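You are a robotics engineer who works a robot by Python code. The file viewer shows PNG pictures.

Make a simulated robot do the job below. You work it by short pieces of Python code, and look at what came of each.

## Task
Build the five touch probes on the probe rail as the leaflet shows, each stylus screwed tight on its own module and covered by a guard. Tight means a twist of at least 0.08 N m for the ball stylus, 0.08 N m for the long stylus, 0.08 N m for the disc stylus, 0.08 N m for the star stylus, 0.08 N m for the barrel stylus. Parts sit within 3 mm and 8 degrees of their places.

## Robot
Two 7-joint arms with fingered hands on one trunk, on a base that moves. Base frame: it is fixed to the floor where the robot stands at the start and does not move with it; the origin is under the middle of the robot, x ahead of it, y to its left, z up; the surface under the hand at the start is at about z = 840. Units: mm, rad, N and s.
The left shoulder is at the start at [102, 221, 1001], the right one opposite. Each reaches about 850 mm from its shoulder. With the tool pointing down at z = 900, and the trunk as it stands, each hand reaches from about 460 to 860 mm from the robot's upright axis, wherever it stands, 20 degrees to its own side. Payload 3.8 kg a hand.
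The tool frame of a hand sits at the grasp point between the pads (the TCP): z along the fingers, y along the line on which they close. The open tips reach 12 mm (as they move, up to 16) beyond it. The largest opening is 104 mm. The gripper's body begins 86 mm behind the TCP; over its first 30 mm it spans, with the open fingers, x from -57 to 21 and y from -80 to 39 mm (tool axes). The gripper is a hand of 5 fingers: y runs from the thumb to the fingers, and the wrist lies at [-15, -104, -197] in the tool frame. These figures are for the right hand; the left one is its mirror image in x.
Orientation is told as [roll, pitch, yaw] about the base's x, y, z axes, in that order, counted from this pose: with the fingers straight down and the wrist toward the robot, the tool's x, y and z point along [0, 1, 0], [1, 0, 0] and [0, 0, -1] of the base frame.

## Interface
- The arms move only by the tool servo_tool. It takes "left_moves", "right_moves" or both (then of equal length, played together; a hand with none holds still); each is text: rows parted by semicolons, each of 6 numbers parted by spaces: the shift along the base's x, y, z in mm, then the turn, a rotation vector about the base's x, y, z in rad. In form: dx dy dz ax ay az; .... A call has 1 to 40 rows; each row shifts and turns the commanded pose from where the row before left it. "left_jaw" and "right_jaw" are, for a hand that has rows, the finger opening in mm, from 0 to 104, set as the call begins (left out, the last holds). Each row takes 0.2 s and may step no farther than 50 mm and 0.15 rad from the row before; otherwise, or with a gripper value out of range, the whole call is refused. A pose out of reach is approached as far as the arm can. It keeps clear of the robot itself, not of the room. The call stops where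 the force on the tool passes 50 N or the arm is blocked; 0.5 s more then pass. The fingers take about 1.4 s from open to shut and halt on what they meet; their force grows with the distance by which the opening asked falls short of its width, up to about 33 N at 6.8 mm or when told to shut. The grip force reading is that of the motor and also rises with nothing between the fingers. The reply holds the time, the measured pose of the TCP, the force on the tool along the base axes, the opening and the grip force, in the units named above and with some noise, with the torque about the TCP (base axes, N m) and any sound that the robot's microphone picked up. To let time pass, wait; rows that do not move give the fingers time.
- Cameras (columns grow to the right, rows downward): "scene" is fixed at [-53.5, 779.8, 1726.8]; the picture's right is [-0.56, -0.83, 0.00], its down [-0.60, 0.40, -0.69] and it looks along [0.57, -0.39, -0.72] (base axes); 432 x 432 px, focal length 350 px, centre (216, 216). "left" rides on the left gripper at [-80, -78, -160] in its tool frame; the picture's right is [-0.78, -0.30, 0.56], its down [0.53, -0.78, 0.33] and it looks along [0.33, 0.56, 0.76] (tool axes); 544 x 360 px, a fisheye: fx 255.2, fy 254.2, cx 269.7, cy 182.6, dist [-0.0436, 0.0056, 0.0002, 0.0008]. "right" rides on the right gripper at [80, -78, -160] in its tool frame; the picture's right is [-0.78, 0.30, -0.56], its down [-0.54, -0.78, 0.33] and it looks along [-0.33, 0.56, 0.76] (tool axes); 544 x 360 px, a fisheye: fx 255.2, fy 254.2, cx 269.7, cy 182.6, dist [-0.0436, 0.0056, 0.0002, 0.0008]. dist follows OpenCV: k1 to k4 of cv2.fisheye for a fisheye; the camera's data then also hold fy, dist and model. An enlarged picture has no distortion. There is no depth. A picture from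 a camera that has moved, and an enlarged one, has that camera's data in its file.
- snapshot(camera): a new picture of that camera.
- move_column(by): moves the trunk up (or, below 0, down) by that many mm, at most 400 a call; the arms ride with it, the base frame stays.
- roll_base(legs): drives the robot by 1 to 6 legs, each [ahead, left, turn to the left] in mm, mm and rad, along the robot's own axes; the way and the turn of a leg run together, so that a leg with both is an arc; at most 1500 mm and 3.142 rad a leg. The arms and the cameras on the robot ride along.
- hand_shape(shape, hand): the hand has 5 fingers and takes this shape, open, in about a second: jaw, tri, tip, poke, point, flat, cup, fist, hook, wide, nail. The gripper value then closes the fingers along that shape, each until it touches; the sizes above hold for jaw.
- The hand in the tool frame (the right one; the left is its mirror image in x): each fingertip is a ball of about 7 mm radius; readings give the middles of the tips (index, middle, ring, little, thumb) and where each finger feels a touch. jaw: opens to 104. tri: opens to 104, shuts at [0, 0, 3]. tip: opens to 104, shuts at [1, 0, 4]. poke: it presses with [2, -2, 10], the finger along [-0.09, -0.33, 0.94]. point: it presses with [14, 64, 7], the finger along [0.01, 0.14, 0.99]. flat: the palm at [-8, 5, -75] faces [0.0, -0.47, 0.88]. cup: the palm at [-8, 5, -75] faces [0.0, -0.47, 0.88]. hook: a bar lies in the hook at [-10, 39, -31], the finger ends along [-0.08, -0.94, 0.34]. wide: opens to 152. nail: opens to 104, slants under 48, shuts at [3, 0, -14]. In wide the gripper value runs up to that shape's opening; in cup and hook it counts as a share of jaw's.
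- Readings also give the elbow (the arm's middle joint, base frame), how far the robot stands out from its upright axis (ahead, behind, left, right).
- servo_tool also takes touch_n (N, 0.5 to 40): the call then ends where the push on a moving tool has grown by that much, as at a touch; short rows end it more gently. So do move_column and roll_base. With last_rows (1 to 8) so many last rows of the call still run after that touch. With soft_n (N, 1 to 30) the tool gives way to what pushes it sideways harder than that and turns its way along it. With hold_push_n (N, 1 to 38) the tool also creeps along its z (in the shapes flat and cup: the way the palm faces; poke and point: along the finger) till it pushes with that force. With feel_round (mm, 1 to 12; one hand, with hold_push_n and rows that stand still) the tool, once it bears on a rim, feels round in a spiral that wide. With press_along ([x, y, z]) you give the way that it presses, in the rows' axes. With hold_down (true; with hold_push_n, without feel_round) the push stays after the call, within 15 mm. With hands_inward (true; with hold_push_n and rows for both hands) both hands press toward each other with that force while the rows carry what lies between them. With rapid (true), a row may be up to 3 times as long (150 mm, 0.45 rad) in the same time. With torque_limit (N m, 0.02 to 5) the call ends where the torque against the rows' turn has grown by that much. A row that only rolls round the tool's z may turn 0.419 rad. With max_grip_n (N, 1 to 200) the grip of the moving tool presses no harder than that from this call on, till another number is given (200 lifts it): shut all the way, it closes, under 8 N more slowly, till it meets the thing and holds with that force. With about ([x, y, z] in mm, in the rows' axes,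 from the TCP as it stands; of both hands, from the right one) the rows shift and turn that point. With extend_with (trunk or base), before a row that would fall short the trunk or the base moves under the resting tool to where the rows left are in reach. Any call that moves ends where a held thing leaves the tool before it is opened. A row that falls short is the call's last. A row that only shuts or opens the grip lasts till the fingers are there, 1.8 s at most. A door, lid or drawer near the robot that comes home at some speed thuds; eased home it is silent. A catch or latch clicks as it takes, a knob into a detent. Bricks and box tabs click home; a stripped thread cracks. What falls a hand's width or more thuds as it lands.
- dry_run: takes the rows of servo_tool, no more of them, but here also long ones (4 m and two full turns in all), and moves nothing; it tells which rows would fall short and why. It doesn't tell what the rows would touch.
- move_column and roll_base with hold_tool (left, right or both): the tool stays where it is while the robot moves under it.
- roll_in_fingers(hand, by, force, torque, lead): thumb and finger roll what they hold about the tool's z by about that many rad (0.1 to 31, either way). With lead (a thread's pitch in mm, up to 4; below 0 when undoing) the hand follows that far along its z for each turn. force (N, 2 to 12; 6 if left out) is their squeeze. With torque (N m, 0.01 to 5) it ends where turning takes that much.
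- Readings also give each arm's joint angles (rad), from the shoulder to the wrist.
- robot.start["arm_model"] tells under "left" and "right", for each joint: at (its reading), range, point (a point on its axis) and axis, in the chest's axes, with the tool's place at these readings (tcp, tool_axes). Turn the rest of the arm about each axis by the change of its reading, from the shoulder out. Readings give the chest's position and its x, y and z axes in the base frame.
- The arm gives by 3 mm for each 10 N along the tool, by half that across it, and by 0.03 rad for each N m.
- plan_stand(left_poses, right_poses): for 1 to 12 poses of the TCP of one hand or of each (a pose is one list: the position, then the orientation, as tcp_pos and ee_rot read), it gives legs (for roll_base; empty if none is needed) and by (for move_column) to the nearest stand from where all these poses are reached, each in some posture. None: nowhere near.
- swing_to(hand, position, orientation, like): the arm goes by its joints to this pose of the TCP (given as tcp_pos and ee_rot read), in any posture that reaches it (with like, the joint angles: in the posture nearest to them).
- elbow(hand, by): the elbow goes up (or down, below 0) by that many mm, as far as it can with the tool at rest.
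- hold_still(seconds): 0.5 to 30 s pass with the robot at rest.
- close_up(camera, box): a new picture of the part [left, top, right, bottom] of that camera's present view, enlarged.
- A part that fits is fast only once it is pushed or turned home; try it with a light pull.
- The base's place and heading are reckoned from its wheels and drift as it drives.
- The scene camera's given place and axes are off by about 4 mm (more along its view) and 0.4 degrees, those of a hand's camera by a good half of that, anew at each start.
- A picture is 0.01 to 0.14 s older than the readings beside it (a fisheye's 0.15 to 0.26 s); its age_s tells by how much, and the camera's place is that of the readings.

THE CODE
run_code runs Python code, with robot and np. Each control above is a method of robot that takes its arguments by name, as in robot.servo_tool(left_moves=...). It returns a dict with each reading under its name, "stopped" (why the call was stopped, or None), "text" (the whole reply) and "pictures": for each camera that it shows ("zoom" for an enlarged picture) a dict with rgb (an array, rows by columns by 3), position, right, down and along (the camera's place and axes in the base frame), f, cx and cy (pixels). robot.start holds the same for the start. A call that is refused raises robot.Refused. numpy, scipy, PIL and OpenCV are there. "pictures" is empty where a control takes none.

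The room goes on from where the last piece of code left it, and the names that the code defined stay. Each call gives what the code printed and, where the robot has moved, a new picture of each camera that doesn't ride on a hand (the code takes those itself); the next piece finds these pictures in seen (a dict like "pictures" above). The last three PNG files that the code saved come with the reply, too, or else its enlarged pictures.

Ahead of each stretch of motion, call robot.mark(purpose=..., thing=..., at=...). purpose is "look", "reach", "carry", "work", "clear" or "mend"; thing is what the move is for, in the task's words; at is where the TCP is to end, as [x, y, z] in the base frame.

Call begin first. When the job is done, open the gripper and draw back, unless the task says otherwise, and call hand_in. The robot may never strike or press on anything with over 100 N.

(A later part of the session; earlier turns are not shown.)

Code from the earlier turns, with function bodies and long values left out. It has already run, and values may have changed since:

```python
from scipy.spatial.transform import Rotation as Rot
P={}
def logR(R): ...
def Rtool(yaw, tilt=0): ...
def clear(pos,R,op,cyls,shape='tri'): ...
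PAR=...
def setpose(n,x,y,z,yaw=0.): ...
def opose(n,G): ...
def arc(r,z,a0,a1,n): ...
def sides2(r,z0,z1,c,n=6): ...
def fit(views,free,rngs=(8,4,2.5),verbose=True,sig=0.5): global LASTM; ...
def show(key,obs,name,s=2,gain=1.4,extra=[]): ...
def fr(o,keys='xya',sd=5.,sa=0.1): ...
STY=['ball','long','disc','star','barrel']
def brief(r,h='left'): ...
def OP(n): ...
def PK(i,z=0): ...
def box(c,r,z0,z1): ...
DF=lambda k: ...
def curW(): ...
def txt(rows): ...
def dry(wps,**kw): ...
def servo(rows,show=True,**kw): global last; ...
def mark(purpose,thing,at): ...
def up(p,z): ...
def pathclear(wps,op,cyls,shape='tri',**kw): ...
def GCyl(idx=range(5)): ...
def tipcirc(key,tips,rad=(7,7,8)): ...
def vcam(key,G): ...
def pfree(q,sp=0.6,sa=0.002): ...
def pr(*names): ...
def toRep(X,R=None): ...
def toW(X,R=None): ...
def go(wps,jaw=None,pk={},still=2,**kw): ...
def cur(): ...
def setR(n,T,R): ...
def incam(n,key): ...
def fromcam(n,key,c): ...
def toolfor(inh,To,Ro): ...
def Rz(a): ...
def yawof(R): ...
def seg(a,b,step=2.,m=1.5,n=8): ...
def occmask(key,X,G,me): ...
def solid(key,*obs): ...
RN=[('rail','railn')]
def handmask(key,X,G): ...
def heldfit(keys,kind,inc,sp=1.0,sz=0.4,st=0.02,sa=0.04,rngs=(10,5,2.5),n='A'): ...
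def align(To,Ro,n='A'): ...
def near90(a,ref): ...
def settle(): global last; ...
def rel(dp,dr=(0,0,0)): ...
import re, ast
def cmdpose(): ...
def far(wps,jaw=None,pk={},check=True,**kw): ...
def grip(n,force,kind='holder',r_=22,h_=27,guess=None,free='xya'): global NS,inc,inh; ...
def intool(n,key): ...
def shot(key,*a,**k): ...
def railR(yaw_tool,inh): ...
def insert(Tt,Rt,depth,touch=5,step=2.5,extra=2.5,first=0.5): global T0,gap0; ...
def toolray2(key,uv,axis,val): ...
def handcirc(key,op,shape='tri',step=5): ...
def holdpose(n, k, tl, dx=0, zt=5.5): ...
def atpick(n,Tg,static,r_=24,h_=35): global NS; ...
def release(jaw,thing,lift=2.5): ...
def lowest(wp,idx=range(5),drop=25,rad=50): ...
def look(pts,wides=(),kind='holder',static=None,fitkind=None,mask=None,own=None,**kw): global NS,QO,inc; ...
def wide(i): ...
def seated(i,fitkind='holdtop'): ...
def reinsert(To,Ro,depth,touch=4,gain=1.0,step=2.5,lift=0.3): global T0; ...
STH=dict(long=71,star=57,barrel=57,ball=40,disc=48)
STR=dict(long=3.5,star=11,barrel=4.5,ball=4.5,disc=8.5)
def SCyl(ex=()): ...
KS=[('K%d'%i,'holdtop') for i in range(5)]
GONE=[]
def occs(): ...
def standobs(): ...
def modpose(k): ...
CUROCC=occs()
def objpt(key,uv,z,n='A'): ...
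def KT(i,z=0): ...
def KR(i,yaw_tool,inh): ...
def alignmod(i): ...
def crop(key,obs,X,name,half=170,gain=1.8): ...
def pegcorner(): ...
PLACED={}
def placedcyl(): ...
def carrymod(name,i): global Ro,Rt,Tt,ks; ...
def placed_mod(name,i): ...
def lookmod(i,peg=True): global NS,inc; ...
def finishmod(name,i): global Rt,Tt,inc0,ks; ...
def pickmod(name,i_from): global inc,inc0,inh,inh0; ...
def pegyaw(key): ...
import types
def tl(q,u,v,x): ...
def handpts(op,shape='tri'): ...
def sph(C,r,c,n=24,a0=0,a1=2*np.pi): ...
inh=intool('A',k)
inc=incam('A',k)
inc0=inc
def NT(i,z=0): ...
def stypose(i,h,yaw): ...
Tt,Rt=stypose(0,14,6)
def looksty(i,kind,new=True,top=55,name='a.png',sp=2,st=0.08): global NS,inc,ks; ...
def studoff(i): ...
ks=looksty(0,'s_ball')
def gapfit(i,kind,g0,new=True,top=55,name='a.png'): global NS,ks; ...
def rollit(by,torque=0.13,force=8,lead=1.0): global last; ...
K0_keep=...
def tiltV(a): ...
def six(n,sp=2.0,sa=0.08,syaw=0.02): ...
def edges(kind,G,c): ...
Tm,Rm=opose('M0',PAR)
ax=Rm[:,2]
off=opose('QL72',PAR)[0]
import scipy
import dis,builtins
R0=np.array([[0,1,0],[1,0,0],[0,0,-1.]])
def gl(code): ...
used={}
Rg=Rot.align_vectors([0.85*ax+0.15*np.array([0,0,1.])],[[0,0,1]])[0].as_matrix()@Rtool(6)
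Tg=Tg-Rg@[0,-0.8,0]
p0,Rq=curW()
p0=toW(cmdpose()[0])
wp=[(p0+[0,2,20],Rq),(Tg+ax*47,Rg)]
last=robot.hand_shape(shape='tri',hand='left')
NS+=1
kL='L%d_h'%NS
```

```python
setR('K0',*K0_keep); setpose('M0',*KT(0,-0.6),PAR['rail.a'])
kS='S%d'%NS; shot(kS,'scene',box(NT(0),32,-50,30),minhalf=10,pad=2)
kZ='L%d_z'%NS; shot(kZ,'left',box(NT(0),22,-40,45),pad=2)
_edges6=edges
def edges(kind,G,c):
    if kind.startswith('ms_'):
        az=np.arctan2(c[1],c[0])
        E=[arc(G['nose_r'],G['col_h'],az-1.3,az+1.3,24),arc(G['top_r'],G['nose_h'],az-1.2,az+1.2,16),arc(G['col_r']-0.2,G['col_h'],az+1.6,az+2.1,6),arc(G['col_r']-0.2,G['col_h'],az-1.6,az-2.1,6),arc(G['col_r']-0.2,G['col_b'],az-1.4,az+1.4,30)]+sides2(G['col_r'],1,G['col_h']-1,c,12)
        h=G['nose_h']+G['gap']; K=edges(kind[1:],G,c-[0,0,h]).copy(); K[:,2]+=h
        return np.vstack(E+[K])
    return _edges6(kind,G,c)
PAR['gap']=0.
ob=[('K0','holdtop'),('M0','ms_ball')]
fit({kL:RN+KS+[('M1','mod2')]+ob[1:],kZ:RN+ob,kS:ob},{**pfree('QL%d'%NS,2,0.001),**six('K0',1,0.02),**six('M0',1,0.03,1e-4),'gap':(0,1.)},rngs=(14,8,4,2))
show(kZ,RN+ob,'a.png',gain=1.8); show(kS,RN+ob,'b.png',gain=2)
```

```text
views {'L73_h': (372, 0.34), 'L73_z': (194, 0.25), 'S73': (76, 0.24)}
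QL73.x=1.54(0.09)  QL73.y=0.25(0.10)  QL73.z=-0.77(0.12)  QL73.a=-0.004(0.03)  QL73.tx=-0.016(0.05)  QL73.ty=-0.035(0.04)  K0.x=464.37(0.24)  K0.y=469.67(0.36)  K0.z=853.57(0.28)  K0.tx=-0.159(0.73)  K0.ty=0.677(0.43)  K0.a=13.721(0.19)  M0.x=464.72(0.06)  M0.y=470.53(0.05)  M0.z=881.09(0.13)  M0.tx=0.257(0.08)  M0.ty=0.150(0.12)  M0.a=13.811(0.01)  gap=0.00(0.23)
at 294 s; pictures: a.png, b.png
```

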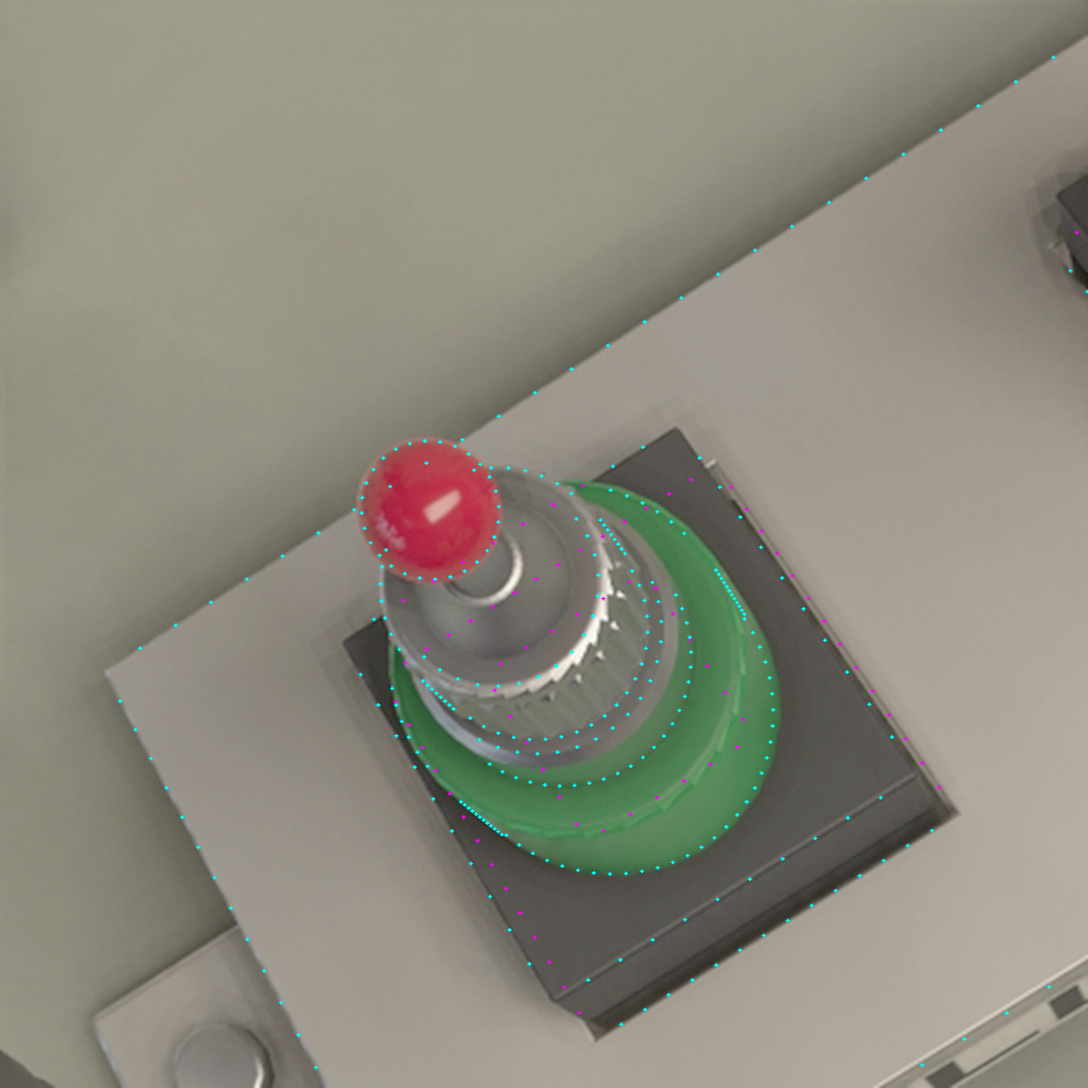

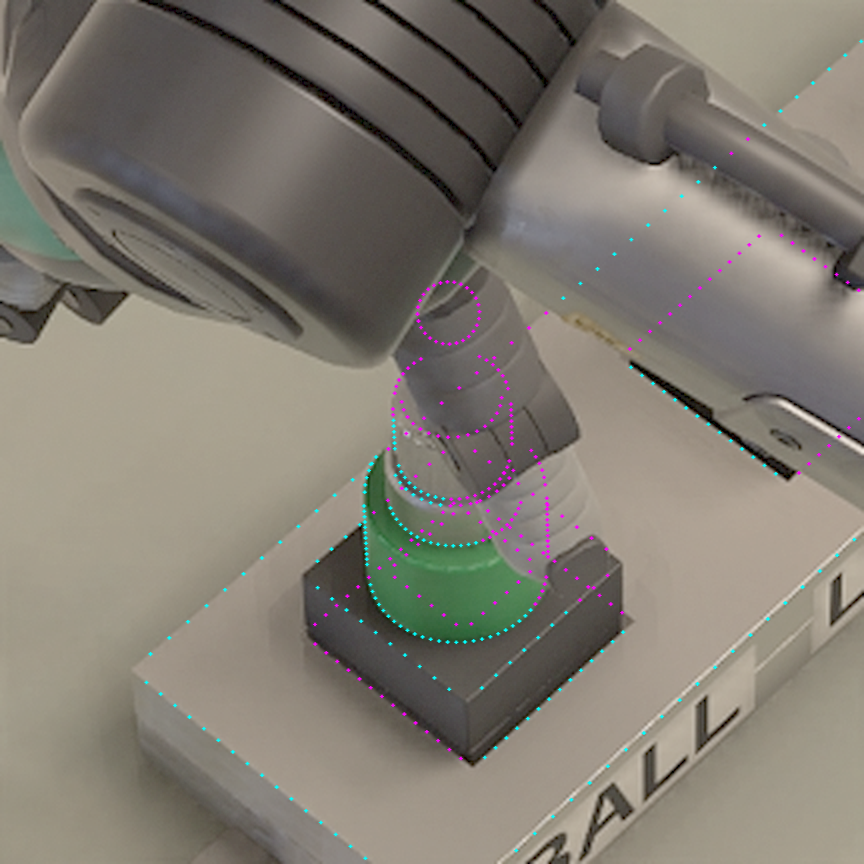

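```python
PAR['M0.tx']=PAR['M0.ty']=0.; PAR['K0.tx']=PAR['K0.ty']=0.; PAR['M0.z']=880.4
KOFF=np.array([0,2.0,12.0])
Rg=Rtool(6); Tg=NT(0)-Rg@KOFF
wp=[(up(Tg,958),Rg),(Tg+[0,0,0.5],Rg)]
mark('mend','ball stylus',Tg); far(wp,jaw=34,pk=dict(v=14,w=0.08,blend=12))
def lookstack(i,kind,top=55,name='a.png',g=0.,sg=0.5,fz=0.3):
    global NS,ks
    NS+=1; ks=['L%d_h'%NS,'L%d_w0'%NS,'L%d_w1'%NS]
    shot(ks[0],'left',box(NT(i),18,-30,top),pad=2); w_=wide(i); shot(ks[1],'left',w_[0]); shot(ks[2],'left',w_[1])
    M='M%d'%i; K='K%d'%i; PAR['gap']=g; setpose('A',*NT(i,g),PAR['A.a'])
    for k_ in ks: solid(k_,('A','knurl'))
    st_=RN+KS+[('M%d'%j,'mod2') for j in (i+1,) if j<5]
    fit({k_:st_ for k_ in ks},{**pfree('QL%d'%NS,1.5,0.001),K+'.x':(None,0.5),K+'.y':(None,0.5),K+'.a':(None,0.03)},rngs=(20,14,8,4,2),verbose=False); pr('QL%d'%NS)
    for k_ in ks: P[k_]['solid']={a:b for a,b in P[k_]['solid'].items() if a not in('A',K)} if isinstance(P[k_]['solid'],dict) else [s_ for s_ in P[k_]['solid'] if s_[0] not in('A',K)]
    fit({ks[0]:[(M,'m'+kind)]},{M+'.x':(None,1.),M+'.y':(None,1.),M+'.z':(880.3,fz),M+'.tx':(0,0.02),M+'.ty':(0,0.02),'gap':(g,sg)},rngs=(16,10,6,4,2))
    Tm_,Rm_=opose(M,PAR); kn=Tm_+Rm_[:,2]*(PAR['nose_h']+PAR['gap'])
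    e=kn-(curW()[0]+opose('QL%d'%NS,PAR)[0]); e=e@curW()[1]
    print('    holder',(OP(K)-PK(i))[:2].round(2),'yaw',round(np.degrees(PAR[K+'.a']-PAR['rail.a']),1),'module',(OP(M)-PK(i))[:2].round(2),'gap %.2f'%PAR['gap'],'knurl in tool',e.round(2))
    show(ks[0],st_+[(M,'m'+kind)],name); return e
e=lookstack(0,'s_ball')
```

```text
t 296.3 stop None | pos [465.0, 470.5, 922.2] rot [-0.1  0.2  5.8] F [0.1, 0.3, -0.8] T [-0.01, -0.04, 0.02] gap 34.8 grip 0.1
    ["left joints allow a turn about the tool's z of: [1.222, -1.571]"]
    tips [[-7.7, 21.3, 2.5], [9.3, 21.8, 2.9]] [-0.6, -23.3, 1.2] q [ 1.47  1.92 -0.95  1.54  1.86 -1.16 -0.24] chest [92.6, -159.0, 1011.0]
    7 rows; err [ 1.11  0.78 -0.77] [0.11 0.19 0.03]
QL74 [ 0.38 -0.31  1.47] [ 0.09  0.   -0.03]
views {'L74_h': (138, 0.36)}
M0.x=465.18(0.10)  M0.y=470.16(0.10)  M0.z=880.49(0.24)  M0.tx=-0.100(0.12)  M0.ty=-0.266(0.11)  gap=0.37(0.12)
    holder [ 1.47 -4.38] yaw 0.2 module [0.87 0.97] gap 0.37 knurl in tool [-0.7   0.81 12.74]
at 297 s; pictures: scene, a.png
```

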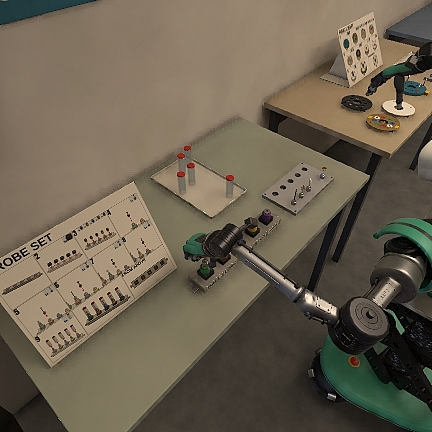

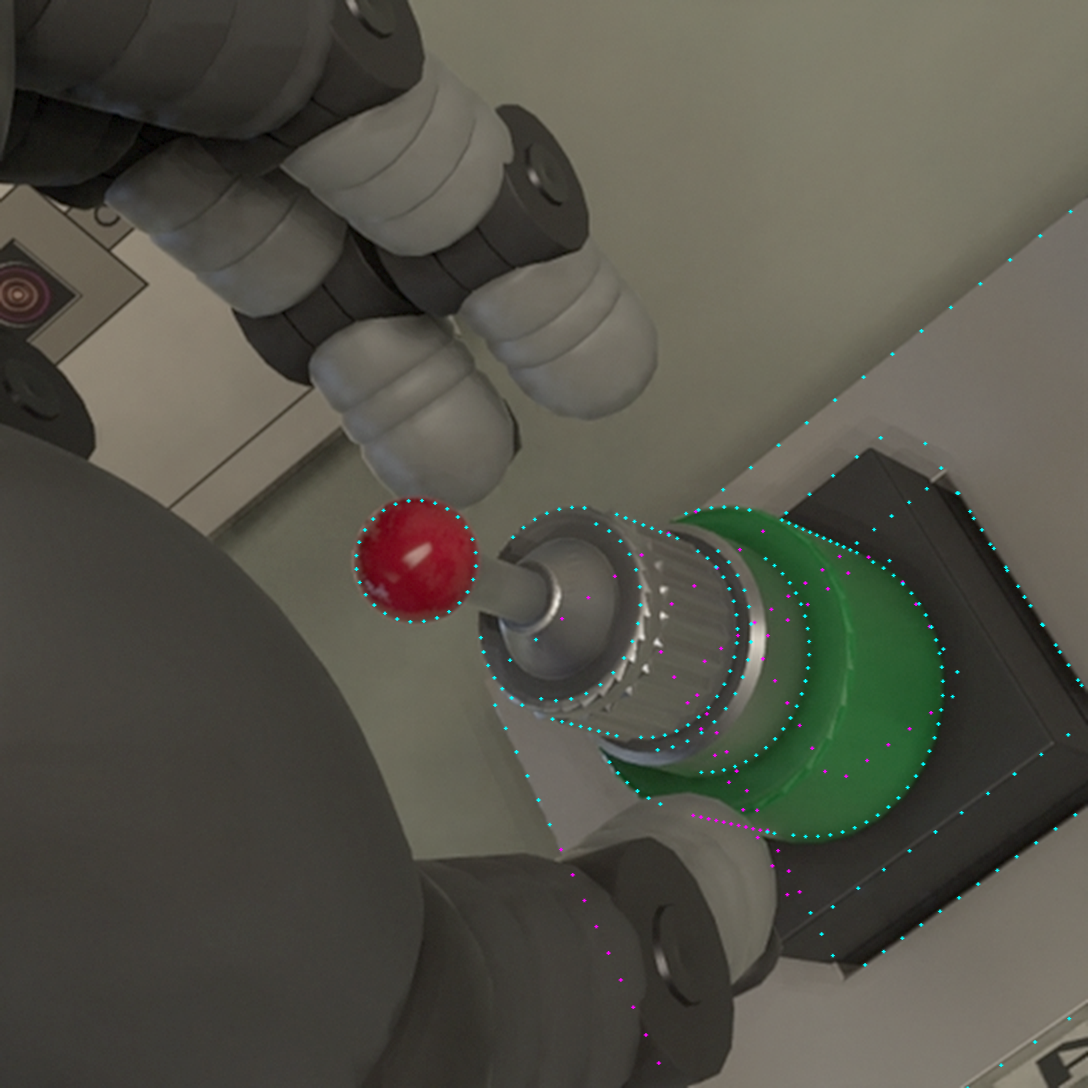

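```python
setR('K0',*K0_keep)
Rq=curW()[1]; dd=Rq@(e-np.array([0.2,2.0,12.4])); print(dd)
mark('work','ball stylus',NT(0,12))
servo([rel(dd)],show=False,left_jaw=24)
servo(np.zeros((1,6)),left_jaw=0,max_grip_n=12); print(last['left_fingertips'],last.get('left_touch'))
def turnrows(a,step):
    n=int(np.ceil(abs(a)/step)); return [np.r_[0,0,0,0,0,-a/n]]*n
y0=last['left_ee_rot'][2]
servo(turnrows(0.9,0.035),torque_limit=0.14); print('turned',y0-last['left_ee_rot'][2]); print(last['left_fingertips'],last.get('left_touch'))
settle(); brief(last)
e=lookstack(0,'s_ball')
```

```text
[-1.09456821 -1.02081184 -0.33508242]
t 298.7 stop None | pos [465.3, 469.5, 921.8] rot [-0.1  0.2  5.8] F [1.3, -0.5, -0.1] T [-0.02, 0.02, 0.01] gap 12.1 grip 6.3
    ['left_mean force: [0.03, 0.17, 0.39]', 'left_touch: [[-6.1, 3.5, 4.7], -, -, -, [-0.1, -11.7, 2.4]]', "left joints allow a turn about the tool's z of: [1.222, -1.571]"]
    tips [[-9.3, 9.4, 5.2], [9.3, 11.0, 4.6]] [0.2, -18.4, 3.4] q [ 1.48  1.93 -0.96  1.54  1.86 -1.16 -0.24] chest [92.7, -159.1, 1011.0]
[[-9.3, 9.4, 5.2], [9.3, 11.0, 4.6], [24.5, -6.8, -55.0], [36.5, -7.9, -61.2], [0.2, -18.4, 3.4]] [[-6.1, 3.5, 4.7], None, None, None, [-0.1, -11.7, 2.4]]
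t 305.0 stop stopped in row 21 (left hand): the torque grew by the amount asked; the commanded pose is now the measured one | pos [465.7, 469.1, 922.0] rot [  0.   -0.2 -32.4] F [0.8, -0.3, 1.2] T [0.0, 0.03, 0.1] gap 8.2 grip 11.8
    ['left_touch: [[-6.1, 6.0, 4.3], [5.9, 5.8, 5.2], -, -, [-1.0, -9.6, 2.4]]', "left joints allow a turn about the tool's z of: [0.524, -2.269]", 'stopped in row 21 (left hand): the torque grew by the amount asked; the commanded pose is now the measured one']
    tips [[-7.9, 9.4, 3.7], [8.8, 9.1, 3.5]] [-1.7, -13.9, 2.6] q [ 1.54  1.68 -0.87  1.15  2.03 -1.56 -1.  ] chest [92.6, -158.9, 1011.1]
turned 0.6659999999999999
[[-7.9, 9.4, 3.7], [8.8, 9.1, 3.5], [24.9, -3.9, -66.1], [37.3, -4.7, -71.4], [-1.7, -13.9, 2.6]] [[-6.1, 6.0, 4.3], [5.9, 5.8, 5.2], None, None, [-1.0, -9.6, 2.4]]
t 305.5 stop None | pos [465.7, 469.2, 921.9] rot [  0.   -0.2 -32.4] F [-0.8, 0.0, 0.2] T [-0.01, 0.0, 0.14] gap 8.7 grip 12.0
    ['left_mean force: [0.02, -0.72, 0.04]', 'left_touch: [[-6.0, 6.7, 4.6], [5.2, 5.4, 4.9], -, -, [-1.0, -8.8, 3.2]]']
    tips [[-9.5, 10.1, 4.0], [8.8, 9.1, 3.5]] [-1.7, -13.9, 2.6] q [ 1.54  1.68 -0.87  1.15  2.03 -1.56 -1.  ] chest [92.7, -158.9, 1011.0]
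QL75 [ 1.67 -0.63 -0.15] [ 0.07 -0.06 -0.15]
views {'L75_h': (102, 0.34)}
M0.x=464.88(0.14)  M0.y=469.09(0.05)  M0.z=880.44(0.26)  M0.tx=-0.936(0.08)  M0.ty=0.621(0.17)  gap=0.37(0.14)
    holder [0.21 0.1 ] yaw -1.6 module [ 0.57 -0.11] gap 0.37 knurl in tool [-0.65  0.74 11.48]
at 305 s; pictures: scene, a.png
```

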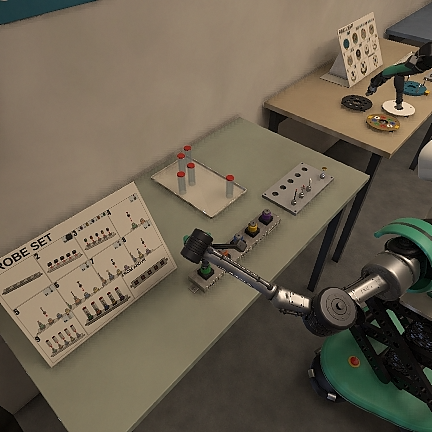

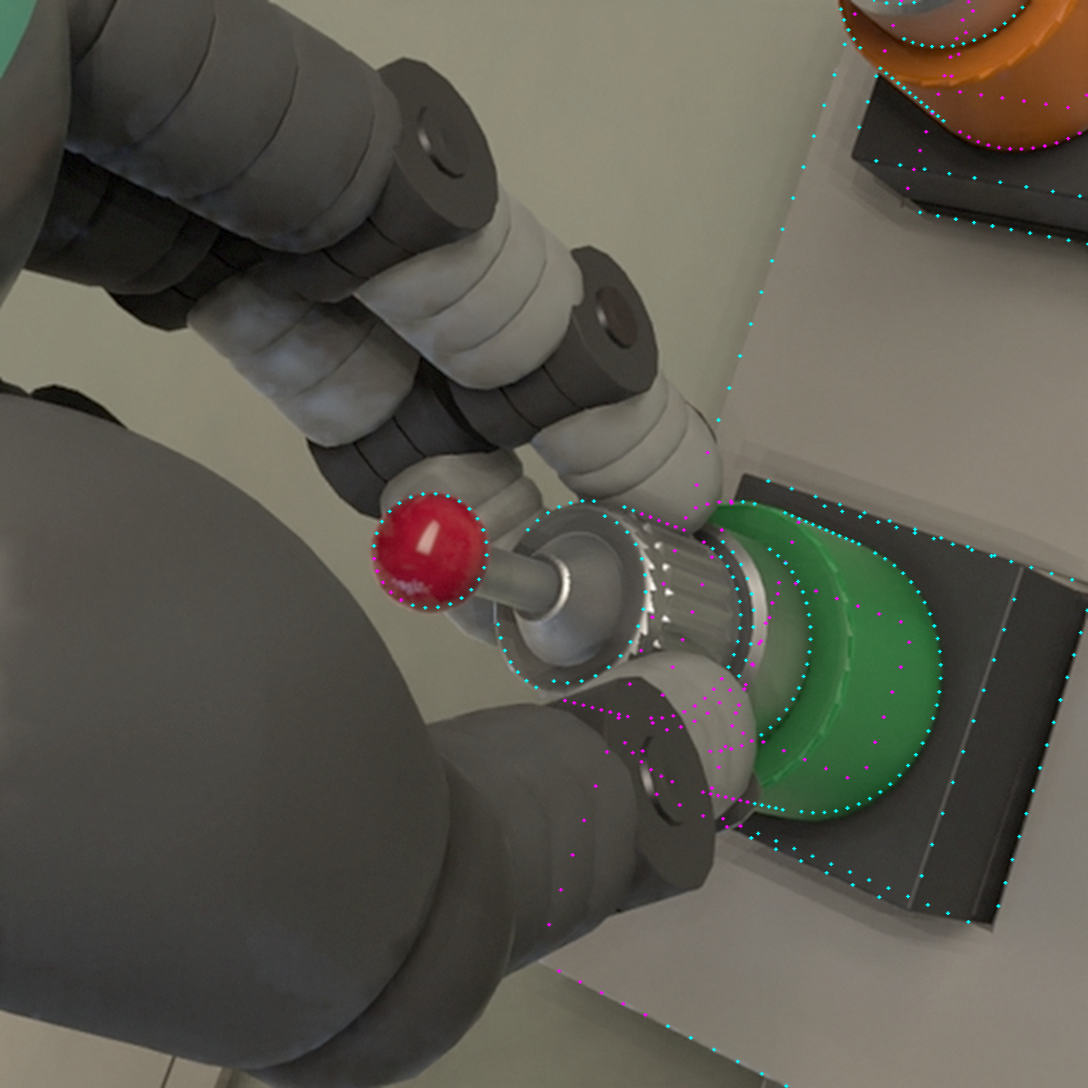

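```python
def tq(n=6):
    global last
    a=[]
    for _ in range(n):
        last=robot.hold_still(seconds=0.5); a.append(last['left_ft_torque'][2])
    print('    Tz',a,'mean %.3f'%np.mean(a)); return np.mean(a)
tq(6); print(last['text'][:300])
```

```text
Tz [0.12, 0.13, 0.12, 0.14, 0.12, 0.15] mean 0.130
time: 308.5
left_tcp_pos: [465.8, 469.2, 922.0]
left_ee_rot: [0.001, -0.003, -0.565]
left_ft_force: [0.3, -0.2, -0.1]
left_mean force: [0.3, -0.44, -0.38]
left_ft_torque: [-0.04, 0.03, 0.15]
left_finger_gap: 9.7
left_grasp_force: 12.1
left_shape: tri
left_fingertips: [[-9.5, 10.1, 4.0], [8.8, 9.1, 3
at 309 s; pictures: scene
```

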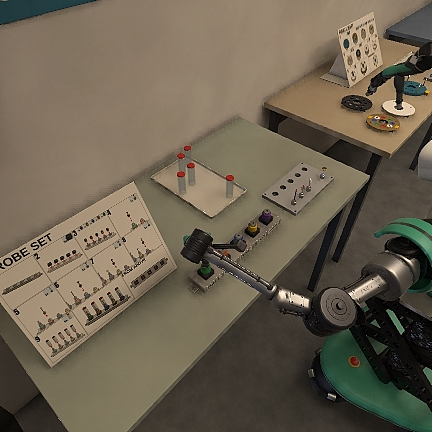

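```python
def dryrows(wps_list):
    p,R=cmdpose()[0],cur()[1]; rows=[]
    for X,Rw_ in wps_list:
        X,Rw_=toRep(X,Rw_); rows.append(np.r_[X-p,logR(Rw_@R.T)]); p,R=X,Rw_
    return robot.dry_run(left_moves=txt(np.array(rows)))['text']
p0,Rq=curW()
for i in (1,2,3,4):
    Ti=NT(i,14)
    for sg,yy in ((1,np.arange(16,140,10)),(-1,np.arange(-4,-220,-10))):
        t=dryrows([(up(p0,1000),Rq),(up(Ti,1000),Rtool(6)),(Ti,Rtool(6))]+[(Ti,Rtool(y)) for y in yy])
        m=re.search(r'rows? (\d+)',t); print(i,sg,(yy[int(m.group(1))-4] if m else None),t[:260].replace('\n',' | '))
tops={0:(4.7,40),1:(3.2,71),2:(9,47),3:(11.5,57)}
for i in (1,2,3,4):
    cy=[(NT(j),tops[j][0],NT(j)[2]+tops[j][1]+0.5) for j in range(i)]+[(NT(j),14.5,NT(j)[2]) for j in range(5) if j!=i]
    print(i,[(int(y),round(float(clear(NT(i,12),Rtool(y),34,cy,'tri')[0].min()))) for y in range(100,-181,-20)])
```

```text
1 1 None every row is in reach | left fingertips at the last pose, as now bent (base frame): [[483.0, 410.0, 920.0], [471.0, 396.0, 920.0], [469.0, 375.0, 990.0], [461.0, 366.0, 995.0], [494.0, 387.0, 921.0]]
1 -1 -114 left hand would fall short: row 15, 16, 17, 18, 19, 20, 21, 22, 23, 24, 25 (row 15: joint 5, 6 at its end (1 is at the shoulder); short by 1.0 mm and 0.087 rad; another posture of the arm reaches the last pose; with extend_with the robot looks for a place from
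2 1 None every row is in reach | left fingertips at the last pose, as now bent (base frame): [[501.0, 338.0, 920.0], [489.0, 324.0, 920.0], [487.0, 304.0, 990.0], [480.0, 294.0, 995.0], [513.0, 315.0, 921.0]]
2 -1 -164 left hand would fall short: row 20, 21, 22, 23, 24, 25 (row 20: joint 6, 7 at its end (1 is at the shoulder); short by 2.0 mm and 0.105 rad; another posture of the arm reaches the last pose; with extend_with the robot looks for a place from which the rows are 
3 1 None every row is in reach | left fingertips at the last pose, as now bent (base frame): [[518.0, 267.0, 920.0], [506.0, 254.0, 920.0], [505.0, 233.0, 990.0], [497.0, 224.0, 995.0], [530.0, 245.0, 921.0]]
3 -1 -184 left hand would fall short: row 22, 23, 24, 25 (row 22: joint 6, 7 at its end (1 is at the shoulder); short by 2.0 mm and 0.157 rad; another posture of the arm reaches the last pose; with extend_with the robot looks for a place from which the rows are in reach
4 1 None every row is in reach | left fingertips at the last pose, as now bent (base frame): [[536.0, 195.0, 920.0], [524.0, 182.0, 920.0], [522.0, 161.0, 990.0], [514.0, 152.0, 995.0], [547.0, 173.0, 921.0]]
4 -1 -194 left hand would fall short: row 23, 24, 25 (row 23: joint 2, 6, 7 at its end (1 is at the shoulder); short by 2.0 mm and 0.105 rad; another posture of the arm reaches the last pose; with extend_with the robot looks for a place from which the rows are in reach)
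1 [(100, 15), (80, 16), (60, 17), (40, 11), (20, 19), (0, 25), (-20, 34), (-40, 27), (-60, 23), (-80, 20), (-100, 22), (-120, 28), (-140, 37), (-160, 44), (-180, 43)]
2 [(100, 15), (80, 17), (60, 14), (40, 8), (20, 18), (0, 25), (-20, 30), (-40, 26), (-60, 22), (-80, 16), (-100, 21), (-120, 28), (-140, 36), (-160, 44), (-180, 43)]
3 [(100, 9), (80, 11), (60, 9), (40, 4), (20, 12), (0, 19), (-20, 29), (-40, 27), (-60, 18), (-80, 12), (-100, 17), (-120, 27), (-140, 37), (-160, 44), (-180, 42)]
4 [(100, 7), (80, 9), (60, 6), (40, 0), (20, 10), (0, 16), (-20, 25), (-40, 26), (-60, 14), (-80, 8), (-100, 12), (-120, 23), (-140, 35), (-160, 45), (-180, 42)]
at 309 s; pictures: scene
```

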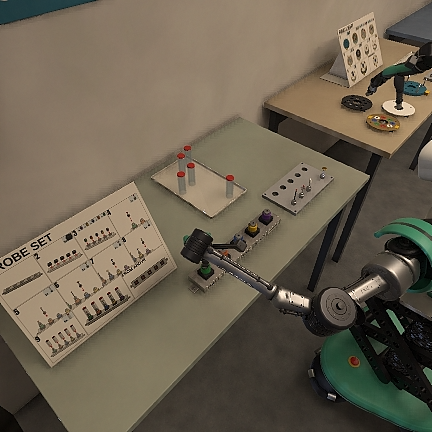

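```python
def unwind(a=0.2):
    servo(turnrows(-a,0.07),torque_limit=0.2)
def letgo(thing):
    mark('clear',thing,curW()[0]+[0,0,60]); servo(np.zeros((1,6)),left_jaw=34,show=False)
def placed_sty(i,name):
    PLACED[i]=(14.5,NT(i)[2]); TOPS[i]=(STR[name]+0.5,NT(i)[2]+STH[name]+1)
TOPS={}
def railcyl(ex=()):
    return [(NT(j),14.5,NT(j)[2]) for j in range(5) if j not in ex]+[(NT(j),9,NT(j)[2]+17) for j in TOPS if j not in ex]+[(NT(j),*TOPS[j]) for j in TOPS if j not in ex]
unwind(); letgo('ball stylus'); placed_sty(0,'ball')
YP=10
Rg=Rtool(YP); Tg=OP('long')-Rg@np.array([0,1.5,12.4]); p0,Rq=curW(); ff=np.array([-0.8,-1.2,0.3])
wp=[(up(p0,985),Rq),(up(Tg+ff,975),Rg),(Tg+ff,Rg)]
c=pathclear(wp,34,SCyl(GONE+['long'])+GCyl()+railcyl([0])); print('room',c.min()); assert c.min()>=9
mark('reach','long stylus',Tg); far(wp,pk=dict(v=40,blend=25))
CUROCC.clear()
ob=[('stand','stand'),('long','s_long'),('star','kn2'),('barrel','kn2'),('disc','s_disc')]
NS+=1; k='L%d_h'%NS; shot(k,'left',box(OP('long'),45,0,75)); k2='L%d_w'%NS; shot(k2,'left',box(OP('barrel'),75,0,40))
fit({k:[('stand','stand'),('long','kn2'),('star','kn2')],k2:[('stand','stand'),('star','kn2'),('barrel','kn2'),('disc','s_disc')]},pfree('QL%d'%NS,2,0.001),rngs=(20,14,8,4,2))
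e=Tg-(curW()[0]+opose('QL%d'%NS,PAR)[0]); print('to go',e.round(2)); show(k,ob,'a.png'); show(k2,ob,'b.png')
```

```text
t 310.2 stop None | pos [465.6, 468.2, 922.8] rot [ -0.2  -0.6 -21.1] F [-1.0, -1.0, -0.8] T [-0.05, 0.03, 0.09] gap 8.9 grip 11.9
    ['left_touch: [[-5.3, 6.3, 4.9], [5.6, 6.7, 3.6], -, -, [1.0, -9.3, 3.4]]', "left joints allow a turn about the tool's z of: [0.698, -2.094]"]
    tips [[-9.5, 10.1, 4.0], [8.8, 10.7, 3.8]] [1.1, -13.8, 2.2] q [ 1.52  1.78 -0.92  1.28  2.05 -1.4  -0.81] chest [92.7, -159.0, 1011.0]
room 26.0
t 315.7 stop None | pos [548.4, 37.9, 866.9] rot [0.2 0.1 9.6] F [0.5, 0.0, 0.3] T [-0.02, -0.01, 0.0] gap 32.8 grip 0.1
    ["left joints allow a turn about the tool's z of: [3.84, -2.094]"]
    tips [[-8.4, 24.6, 3.6], [8.9, 24.3, 4.2]] [-0.4, -25.0, 3.0] q [ 1.6   1.08 -1.02  2.26  1.01 -1.67  1.19] chest [92.7, -158.8, 1011.6]
    17 rows; err [ 0.13 -0.17  1.25] [ 0.29  0.21 -0.15]
views {'L76_h': (119, 0.25), 'L76_w': (279, 0.24)}
QL76.x=2.23(0.06)  QL76.y=0.85(0.07)  QL76.z=-1.08(0.13)  QL76.a=0.013(0.04)  QL76.tx=-0.004(0.04)  QL76.ty=-0.014(0.05)
to go [-1.56  0.52 -0.47]
at 316 s; pictures: scene, a.png, b.png
```

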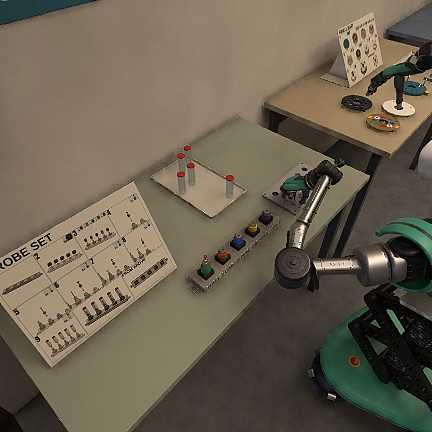

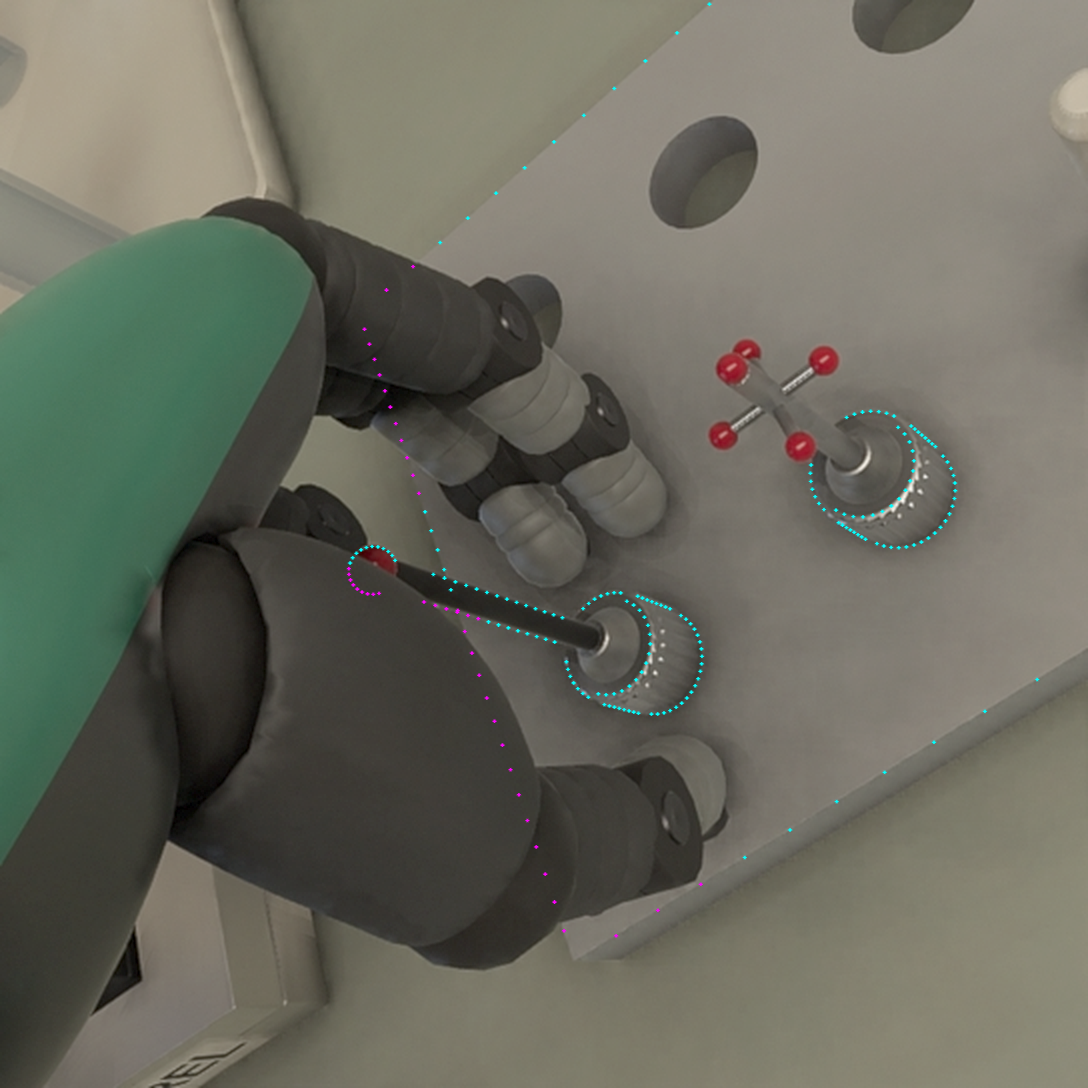

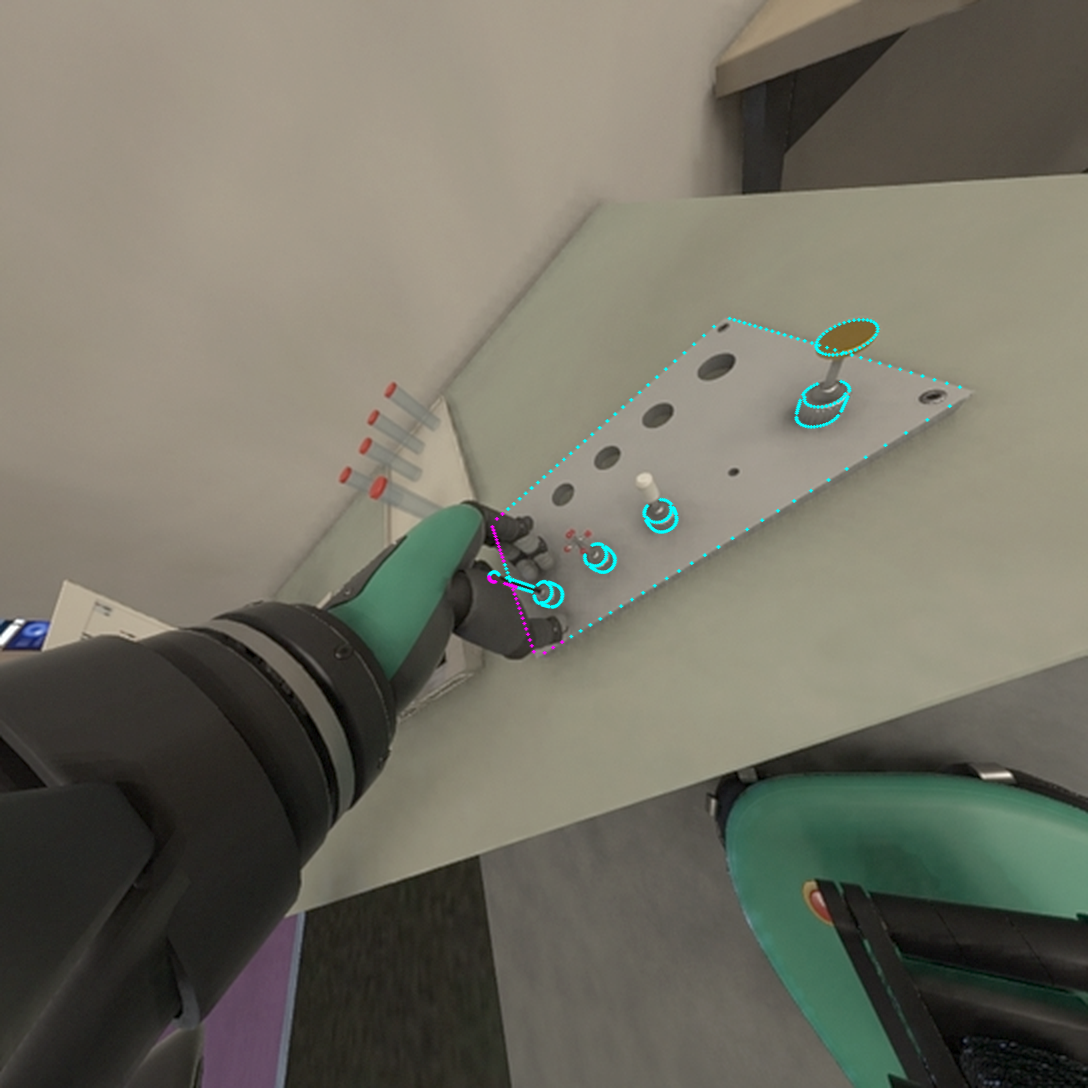

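```python
def gripsty(name,kind,e,force=10):
    global NS,inh,inc,inc0
    servo([rel(e) if np.abs(e).max()>0.7 else np.zeros(6)],show=False,left_jaw=24)
    GONE.append(name); CUROCC.clear()
    servo(np.zeros((1,6)),left_jaw=0,max_grip_n=force,show=False); settle(); brief(last)
    NS+=1; k='L%d_h'%NS; shot(k,'left',box(OP(name),45,0,STH[name]+4))
    setR('A',*opose(name,PAR)); solid(k,('A','knurl'))
    st_=[('stand','stand')]+[(n_,'kn2') for n_ in STY if n_ not in GONE]
    fit({k:st_},pfree('QL%d'%NS,2,0.001),rngs=(20,14,8,4,2),verbose=False)
    P[k]['solid']=type(P[k]['solid'])()
    fit({k:[('A',kind)]},{**fr('A','xy',1.0),'A.z':(None,0.2),'A.tx':(0,0.05),'A.ty':(0,0.05)},rngs=(14,10,6,4,2))
    show(k,st_+[('A',kind)],'a.png'); inh=intool('A',k); inc=incam('A',k); inc0=inc; print('    in tool',inh[0].round(2),'axis',inh[1][:,2].round(3),'moved',(OP('A')-OP(name)).round(2))
gripsty('long','s_long',e)
```

```text
t 318.9 stop None | pos [546.8, 39.0, 865.9] rot [0.2 0.1 9.6] F [0.1, 0.1, 0.8] T [0.04, 0.02, 0.02] gap 10.0 grip 10.2
    ['left_mean force: [0.23, -0.39, 0.52]', 'left_touch: [[-5.8, 6.5, 3.5], [6.5, 5.5, 3.0], -, -, [0.5, -7.5, 2.7]]']
    tips [[-8.6, 11.2, 3.7], [10.0, 10.0, 3.2]] [-0.2, -14.3, 3.1] q [ 1.59  1.08 -1.02  2.26  1.01 -1.67  1.19] chest [92.8, -158.8, 1011.5]
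views {'L77_h': (63, 0.32)}
A.x=549.21(0.14)  A.y=40.49(0.15)  A.z=854.82(0.20)  A.tx=1.833(0.18)  A.ty=1.246(0.17)
    in tool [-0.14  1.31 11.93] axis [-0.031  0.014 -0.999] moved [0.01 0.47 0.01]
at 319 s; pictures: scene, a.png
```

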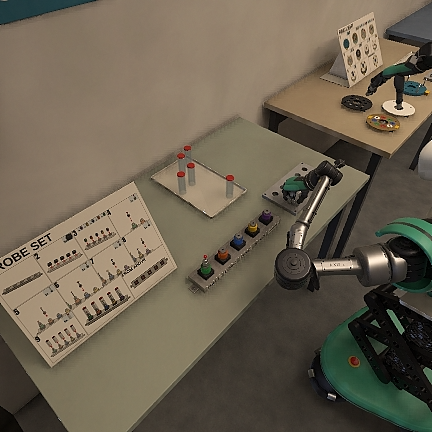

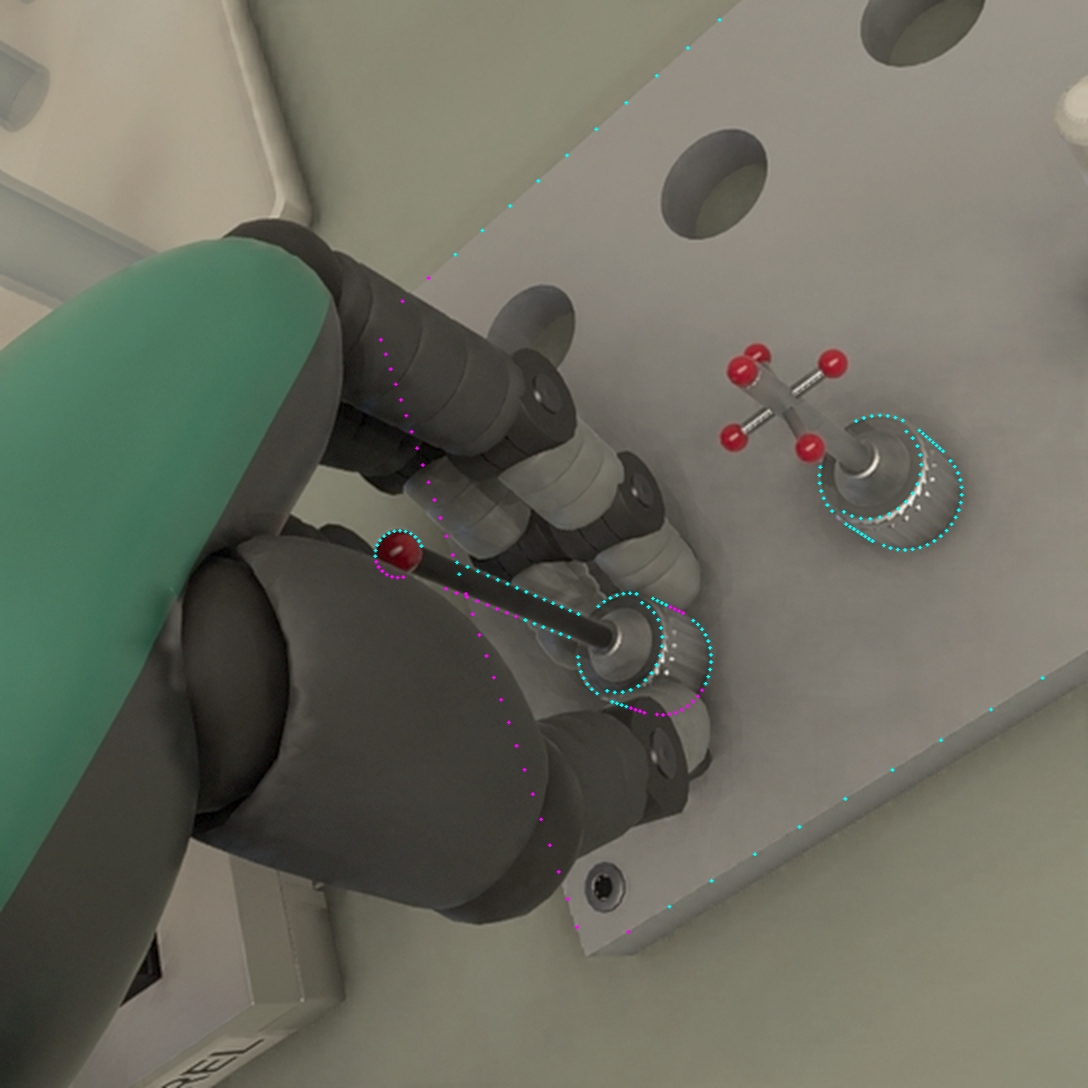

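```python
fit({'L76_h':[('long','s_long')]},{'long_z':(None,1.5),'long_r':(None,0.3),'stem_r':(None,0.3),'long.x':(None,0.3),'long.y':(None,0.3)},rngs=(8,4,2))
k='L77_h'; fit({k:[('A','s_long')]},{**fr('A','xy',1.0),'A.z':(854.8,0.2),'A.tx':(0,0.05),'A.ty':(0,0.05)},rngs=(6,4,2)); inh=intool('A',k); inc=inc0=incam('A',k); print(inh[0].round(2),inh[1][:,2].round(3))
for j in range(1,5): PAR['M%d.z'%j]=880.4
PAR['M0.tx']=PAR['M0.ty']=0.
def carrysty(name,kind,i,yaw,zc=965):
    global ks,Tt,Rt
    Tt,Rt=stypose(i,10.5,yaw); p0,Rq=curW()
    wp=[(up(p0,905),Rq),(up(p0,zc),Rq),(up(Tt,zc-5),Rt),(Tt,Rt)]
    c=pathclear(wp,18,SCyl(GONE)+GCyl()+railcyl([i])); print('room',c.min()); assert c.min()>=7
    mark('carry',name+' stylus',NT(i,18))
    far(wp,pk=dict(v=40,blend=25))
    ks=looksty(i,kind,top=STH[name]+14)
carrysty('long','s_long',1,70); shot('S%d'%NS,'scene',box(NT(1),25,-10,60),name='b.png',minhalf=10,pad=2)
```

```text
views {'L76_h': (73, 0.25)}
long_z=68.39(0.20)  long_r=2.87(0.09)  stem_r=1.71(0.06)  long.x=549.34(0.06)  long.y=39.87(0.07)
views {'L77_h': (71, 0.2)}
A.x=549.36(0.13)  A.y=40.47(0.14)  A.z=854.80(0.20)  A.tx=2.031(0.16)  A.ty=1.084(0.16)
[-0.19  1.45 11.96] [-0.034  0.011 -0.999]
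room 23.0
t 322.5 stop None | pos [483.2, 393.3, 930.8] rot [-0.2  0.2 70. ] F [-0.9, -0.2, -0.6] T [0.02, -0.03, 0.02] gap 9.0 grip 10.2
    ['left_touch: [[-5.7, 7.4, 4.4], [5.8, 5.9, 3.6], -, -, [-1.1, -8.4, 3.5]]', "left joints allow a turn about the tool's z of: [2.618, -0.175]"]
    tips [[-8.6, 11.2, 3.7], [9.4, 9.8, 3.2]] [-0.1, -13.1, 2.9] q [ 1.55  1.69 -0.85  1.91  1.08 -1.78  1.31] chest [92.7, -159.0, 1008.6]
    15 rows; err [ 0.25 -1.89 -1.28] [-0.25  0.03  0.18]
views {'L78_h': (68, 0.23)}
A.x=482.29(0.10)  A.y=394.89(0.17)  A.z=919.30(0.28)  A.tx=-0.608(0.17)  A.ty=1.206(0.10)  A.a=74.087(0.01)
    slip [ 0.49 -0.14  0.05]
QL78 [ 1.01  0.49 -0.54] [0.15 0.01 0.04]
    M [481.21 397.79 880.4 ] knurl-nose [ 2.06 -2.4   8.72] tilt [-0.6  1.2] stud end [ 1.95 -2.45  3.73]
at 323 s; pictures: scene, a.png, b.png
```

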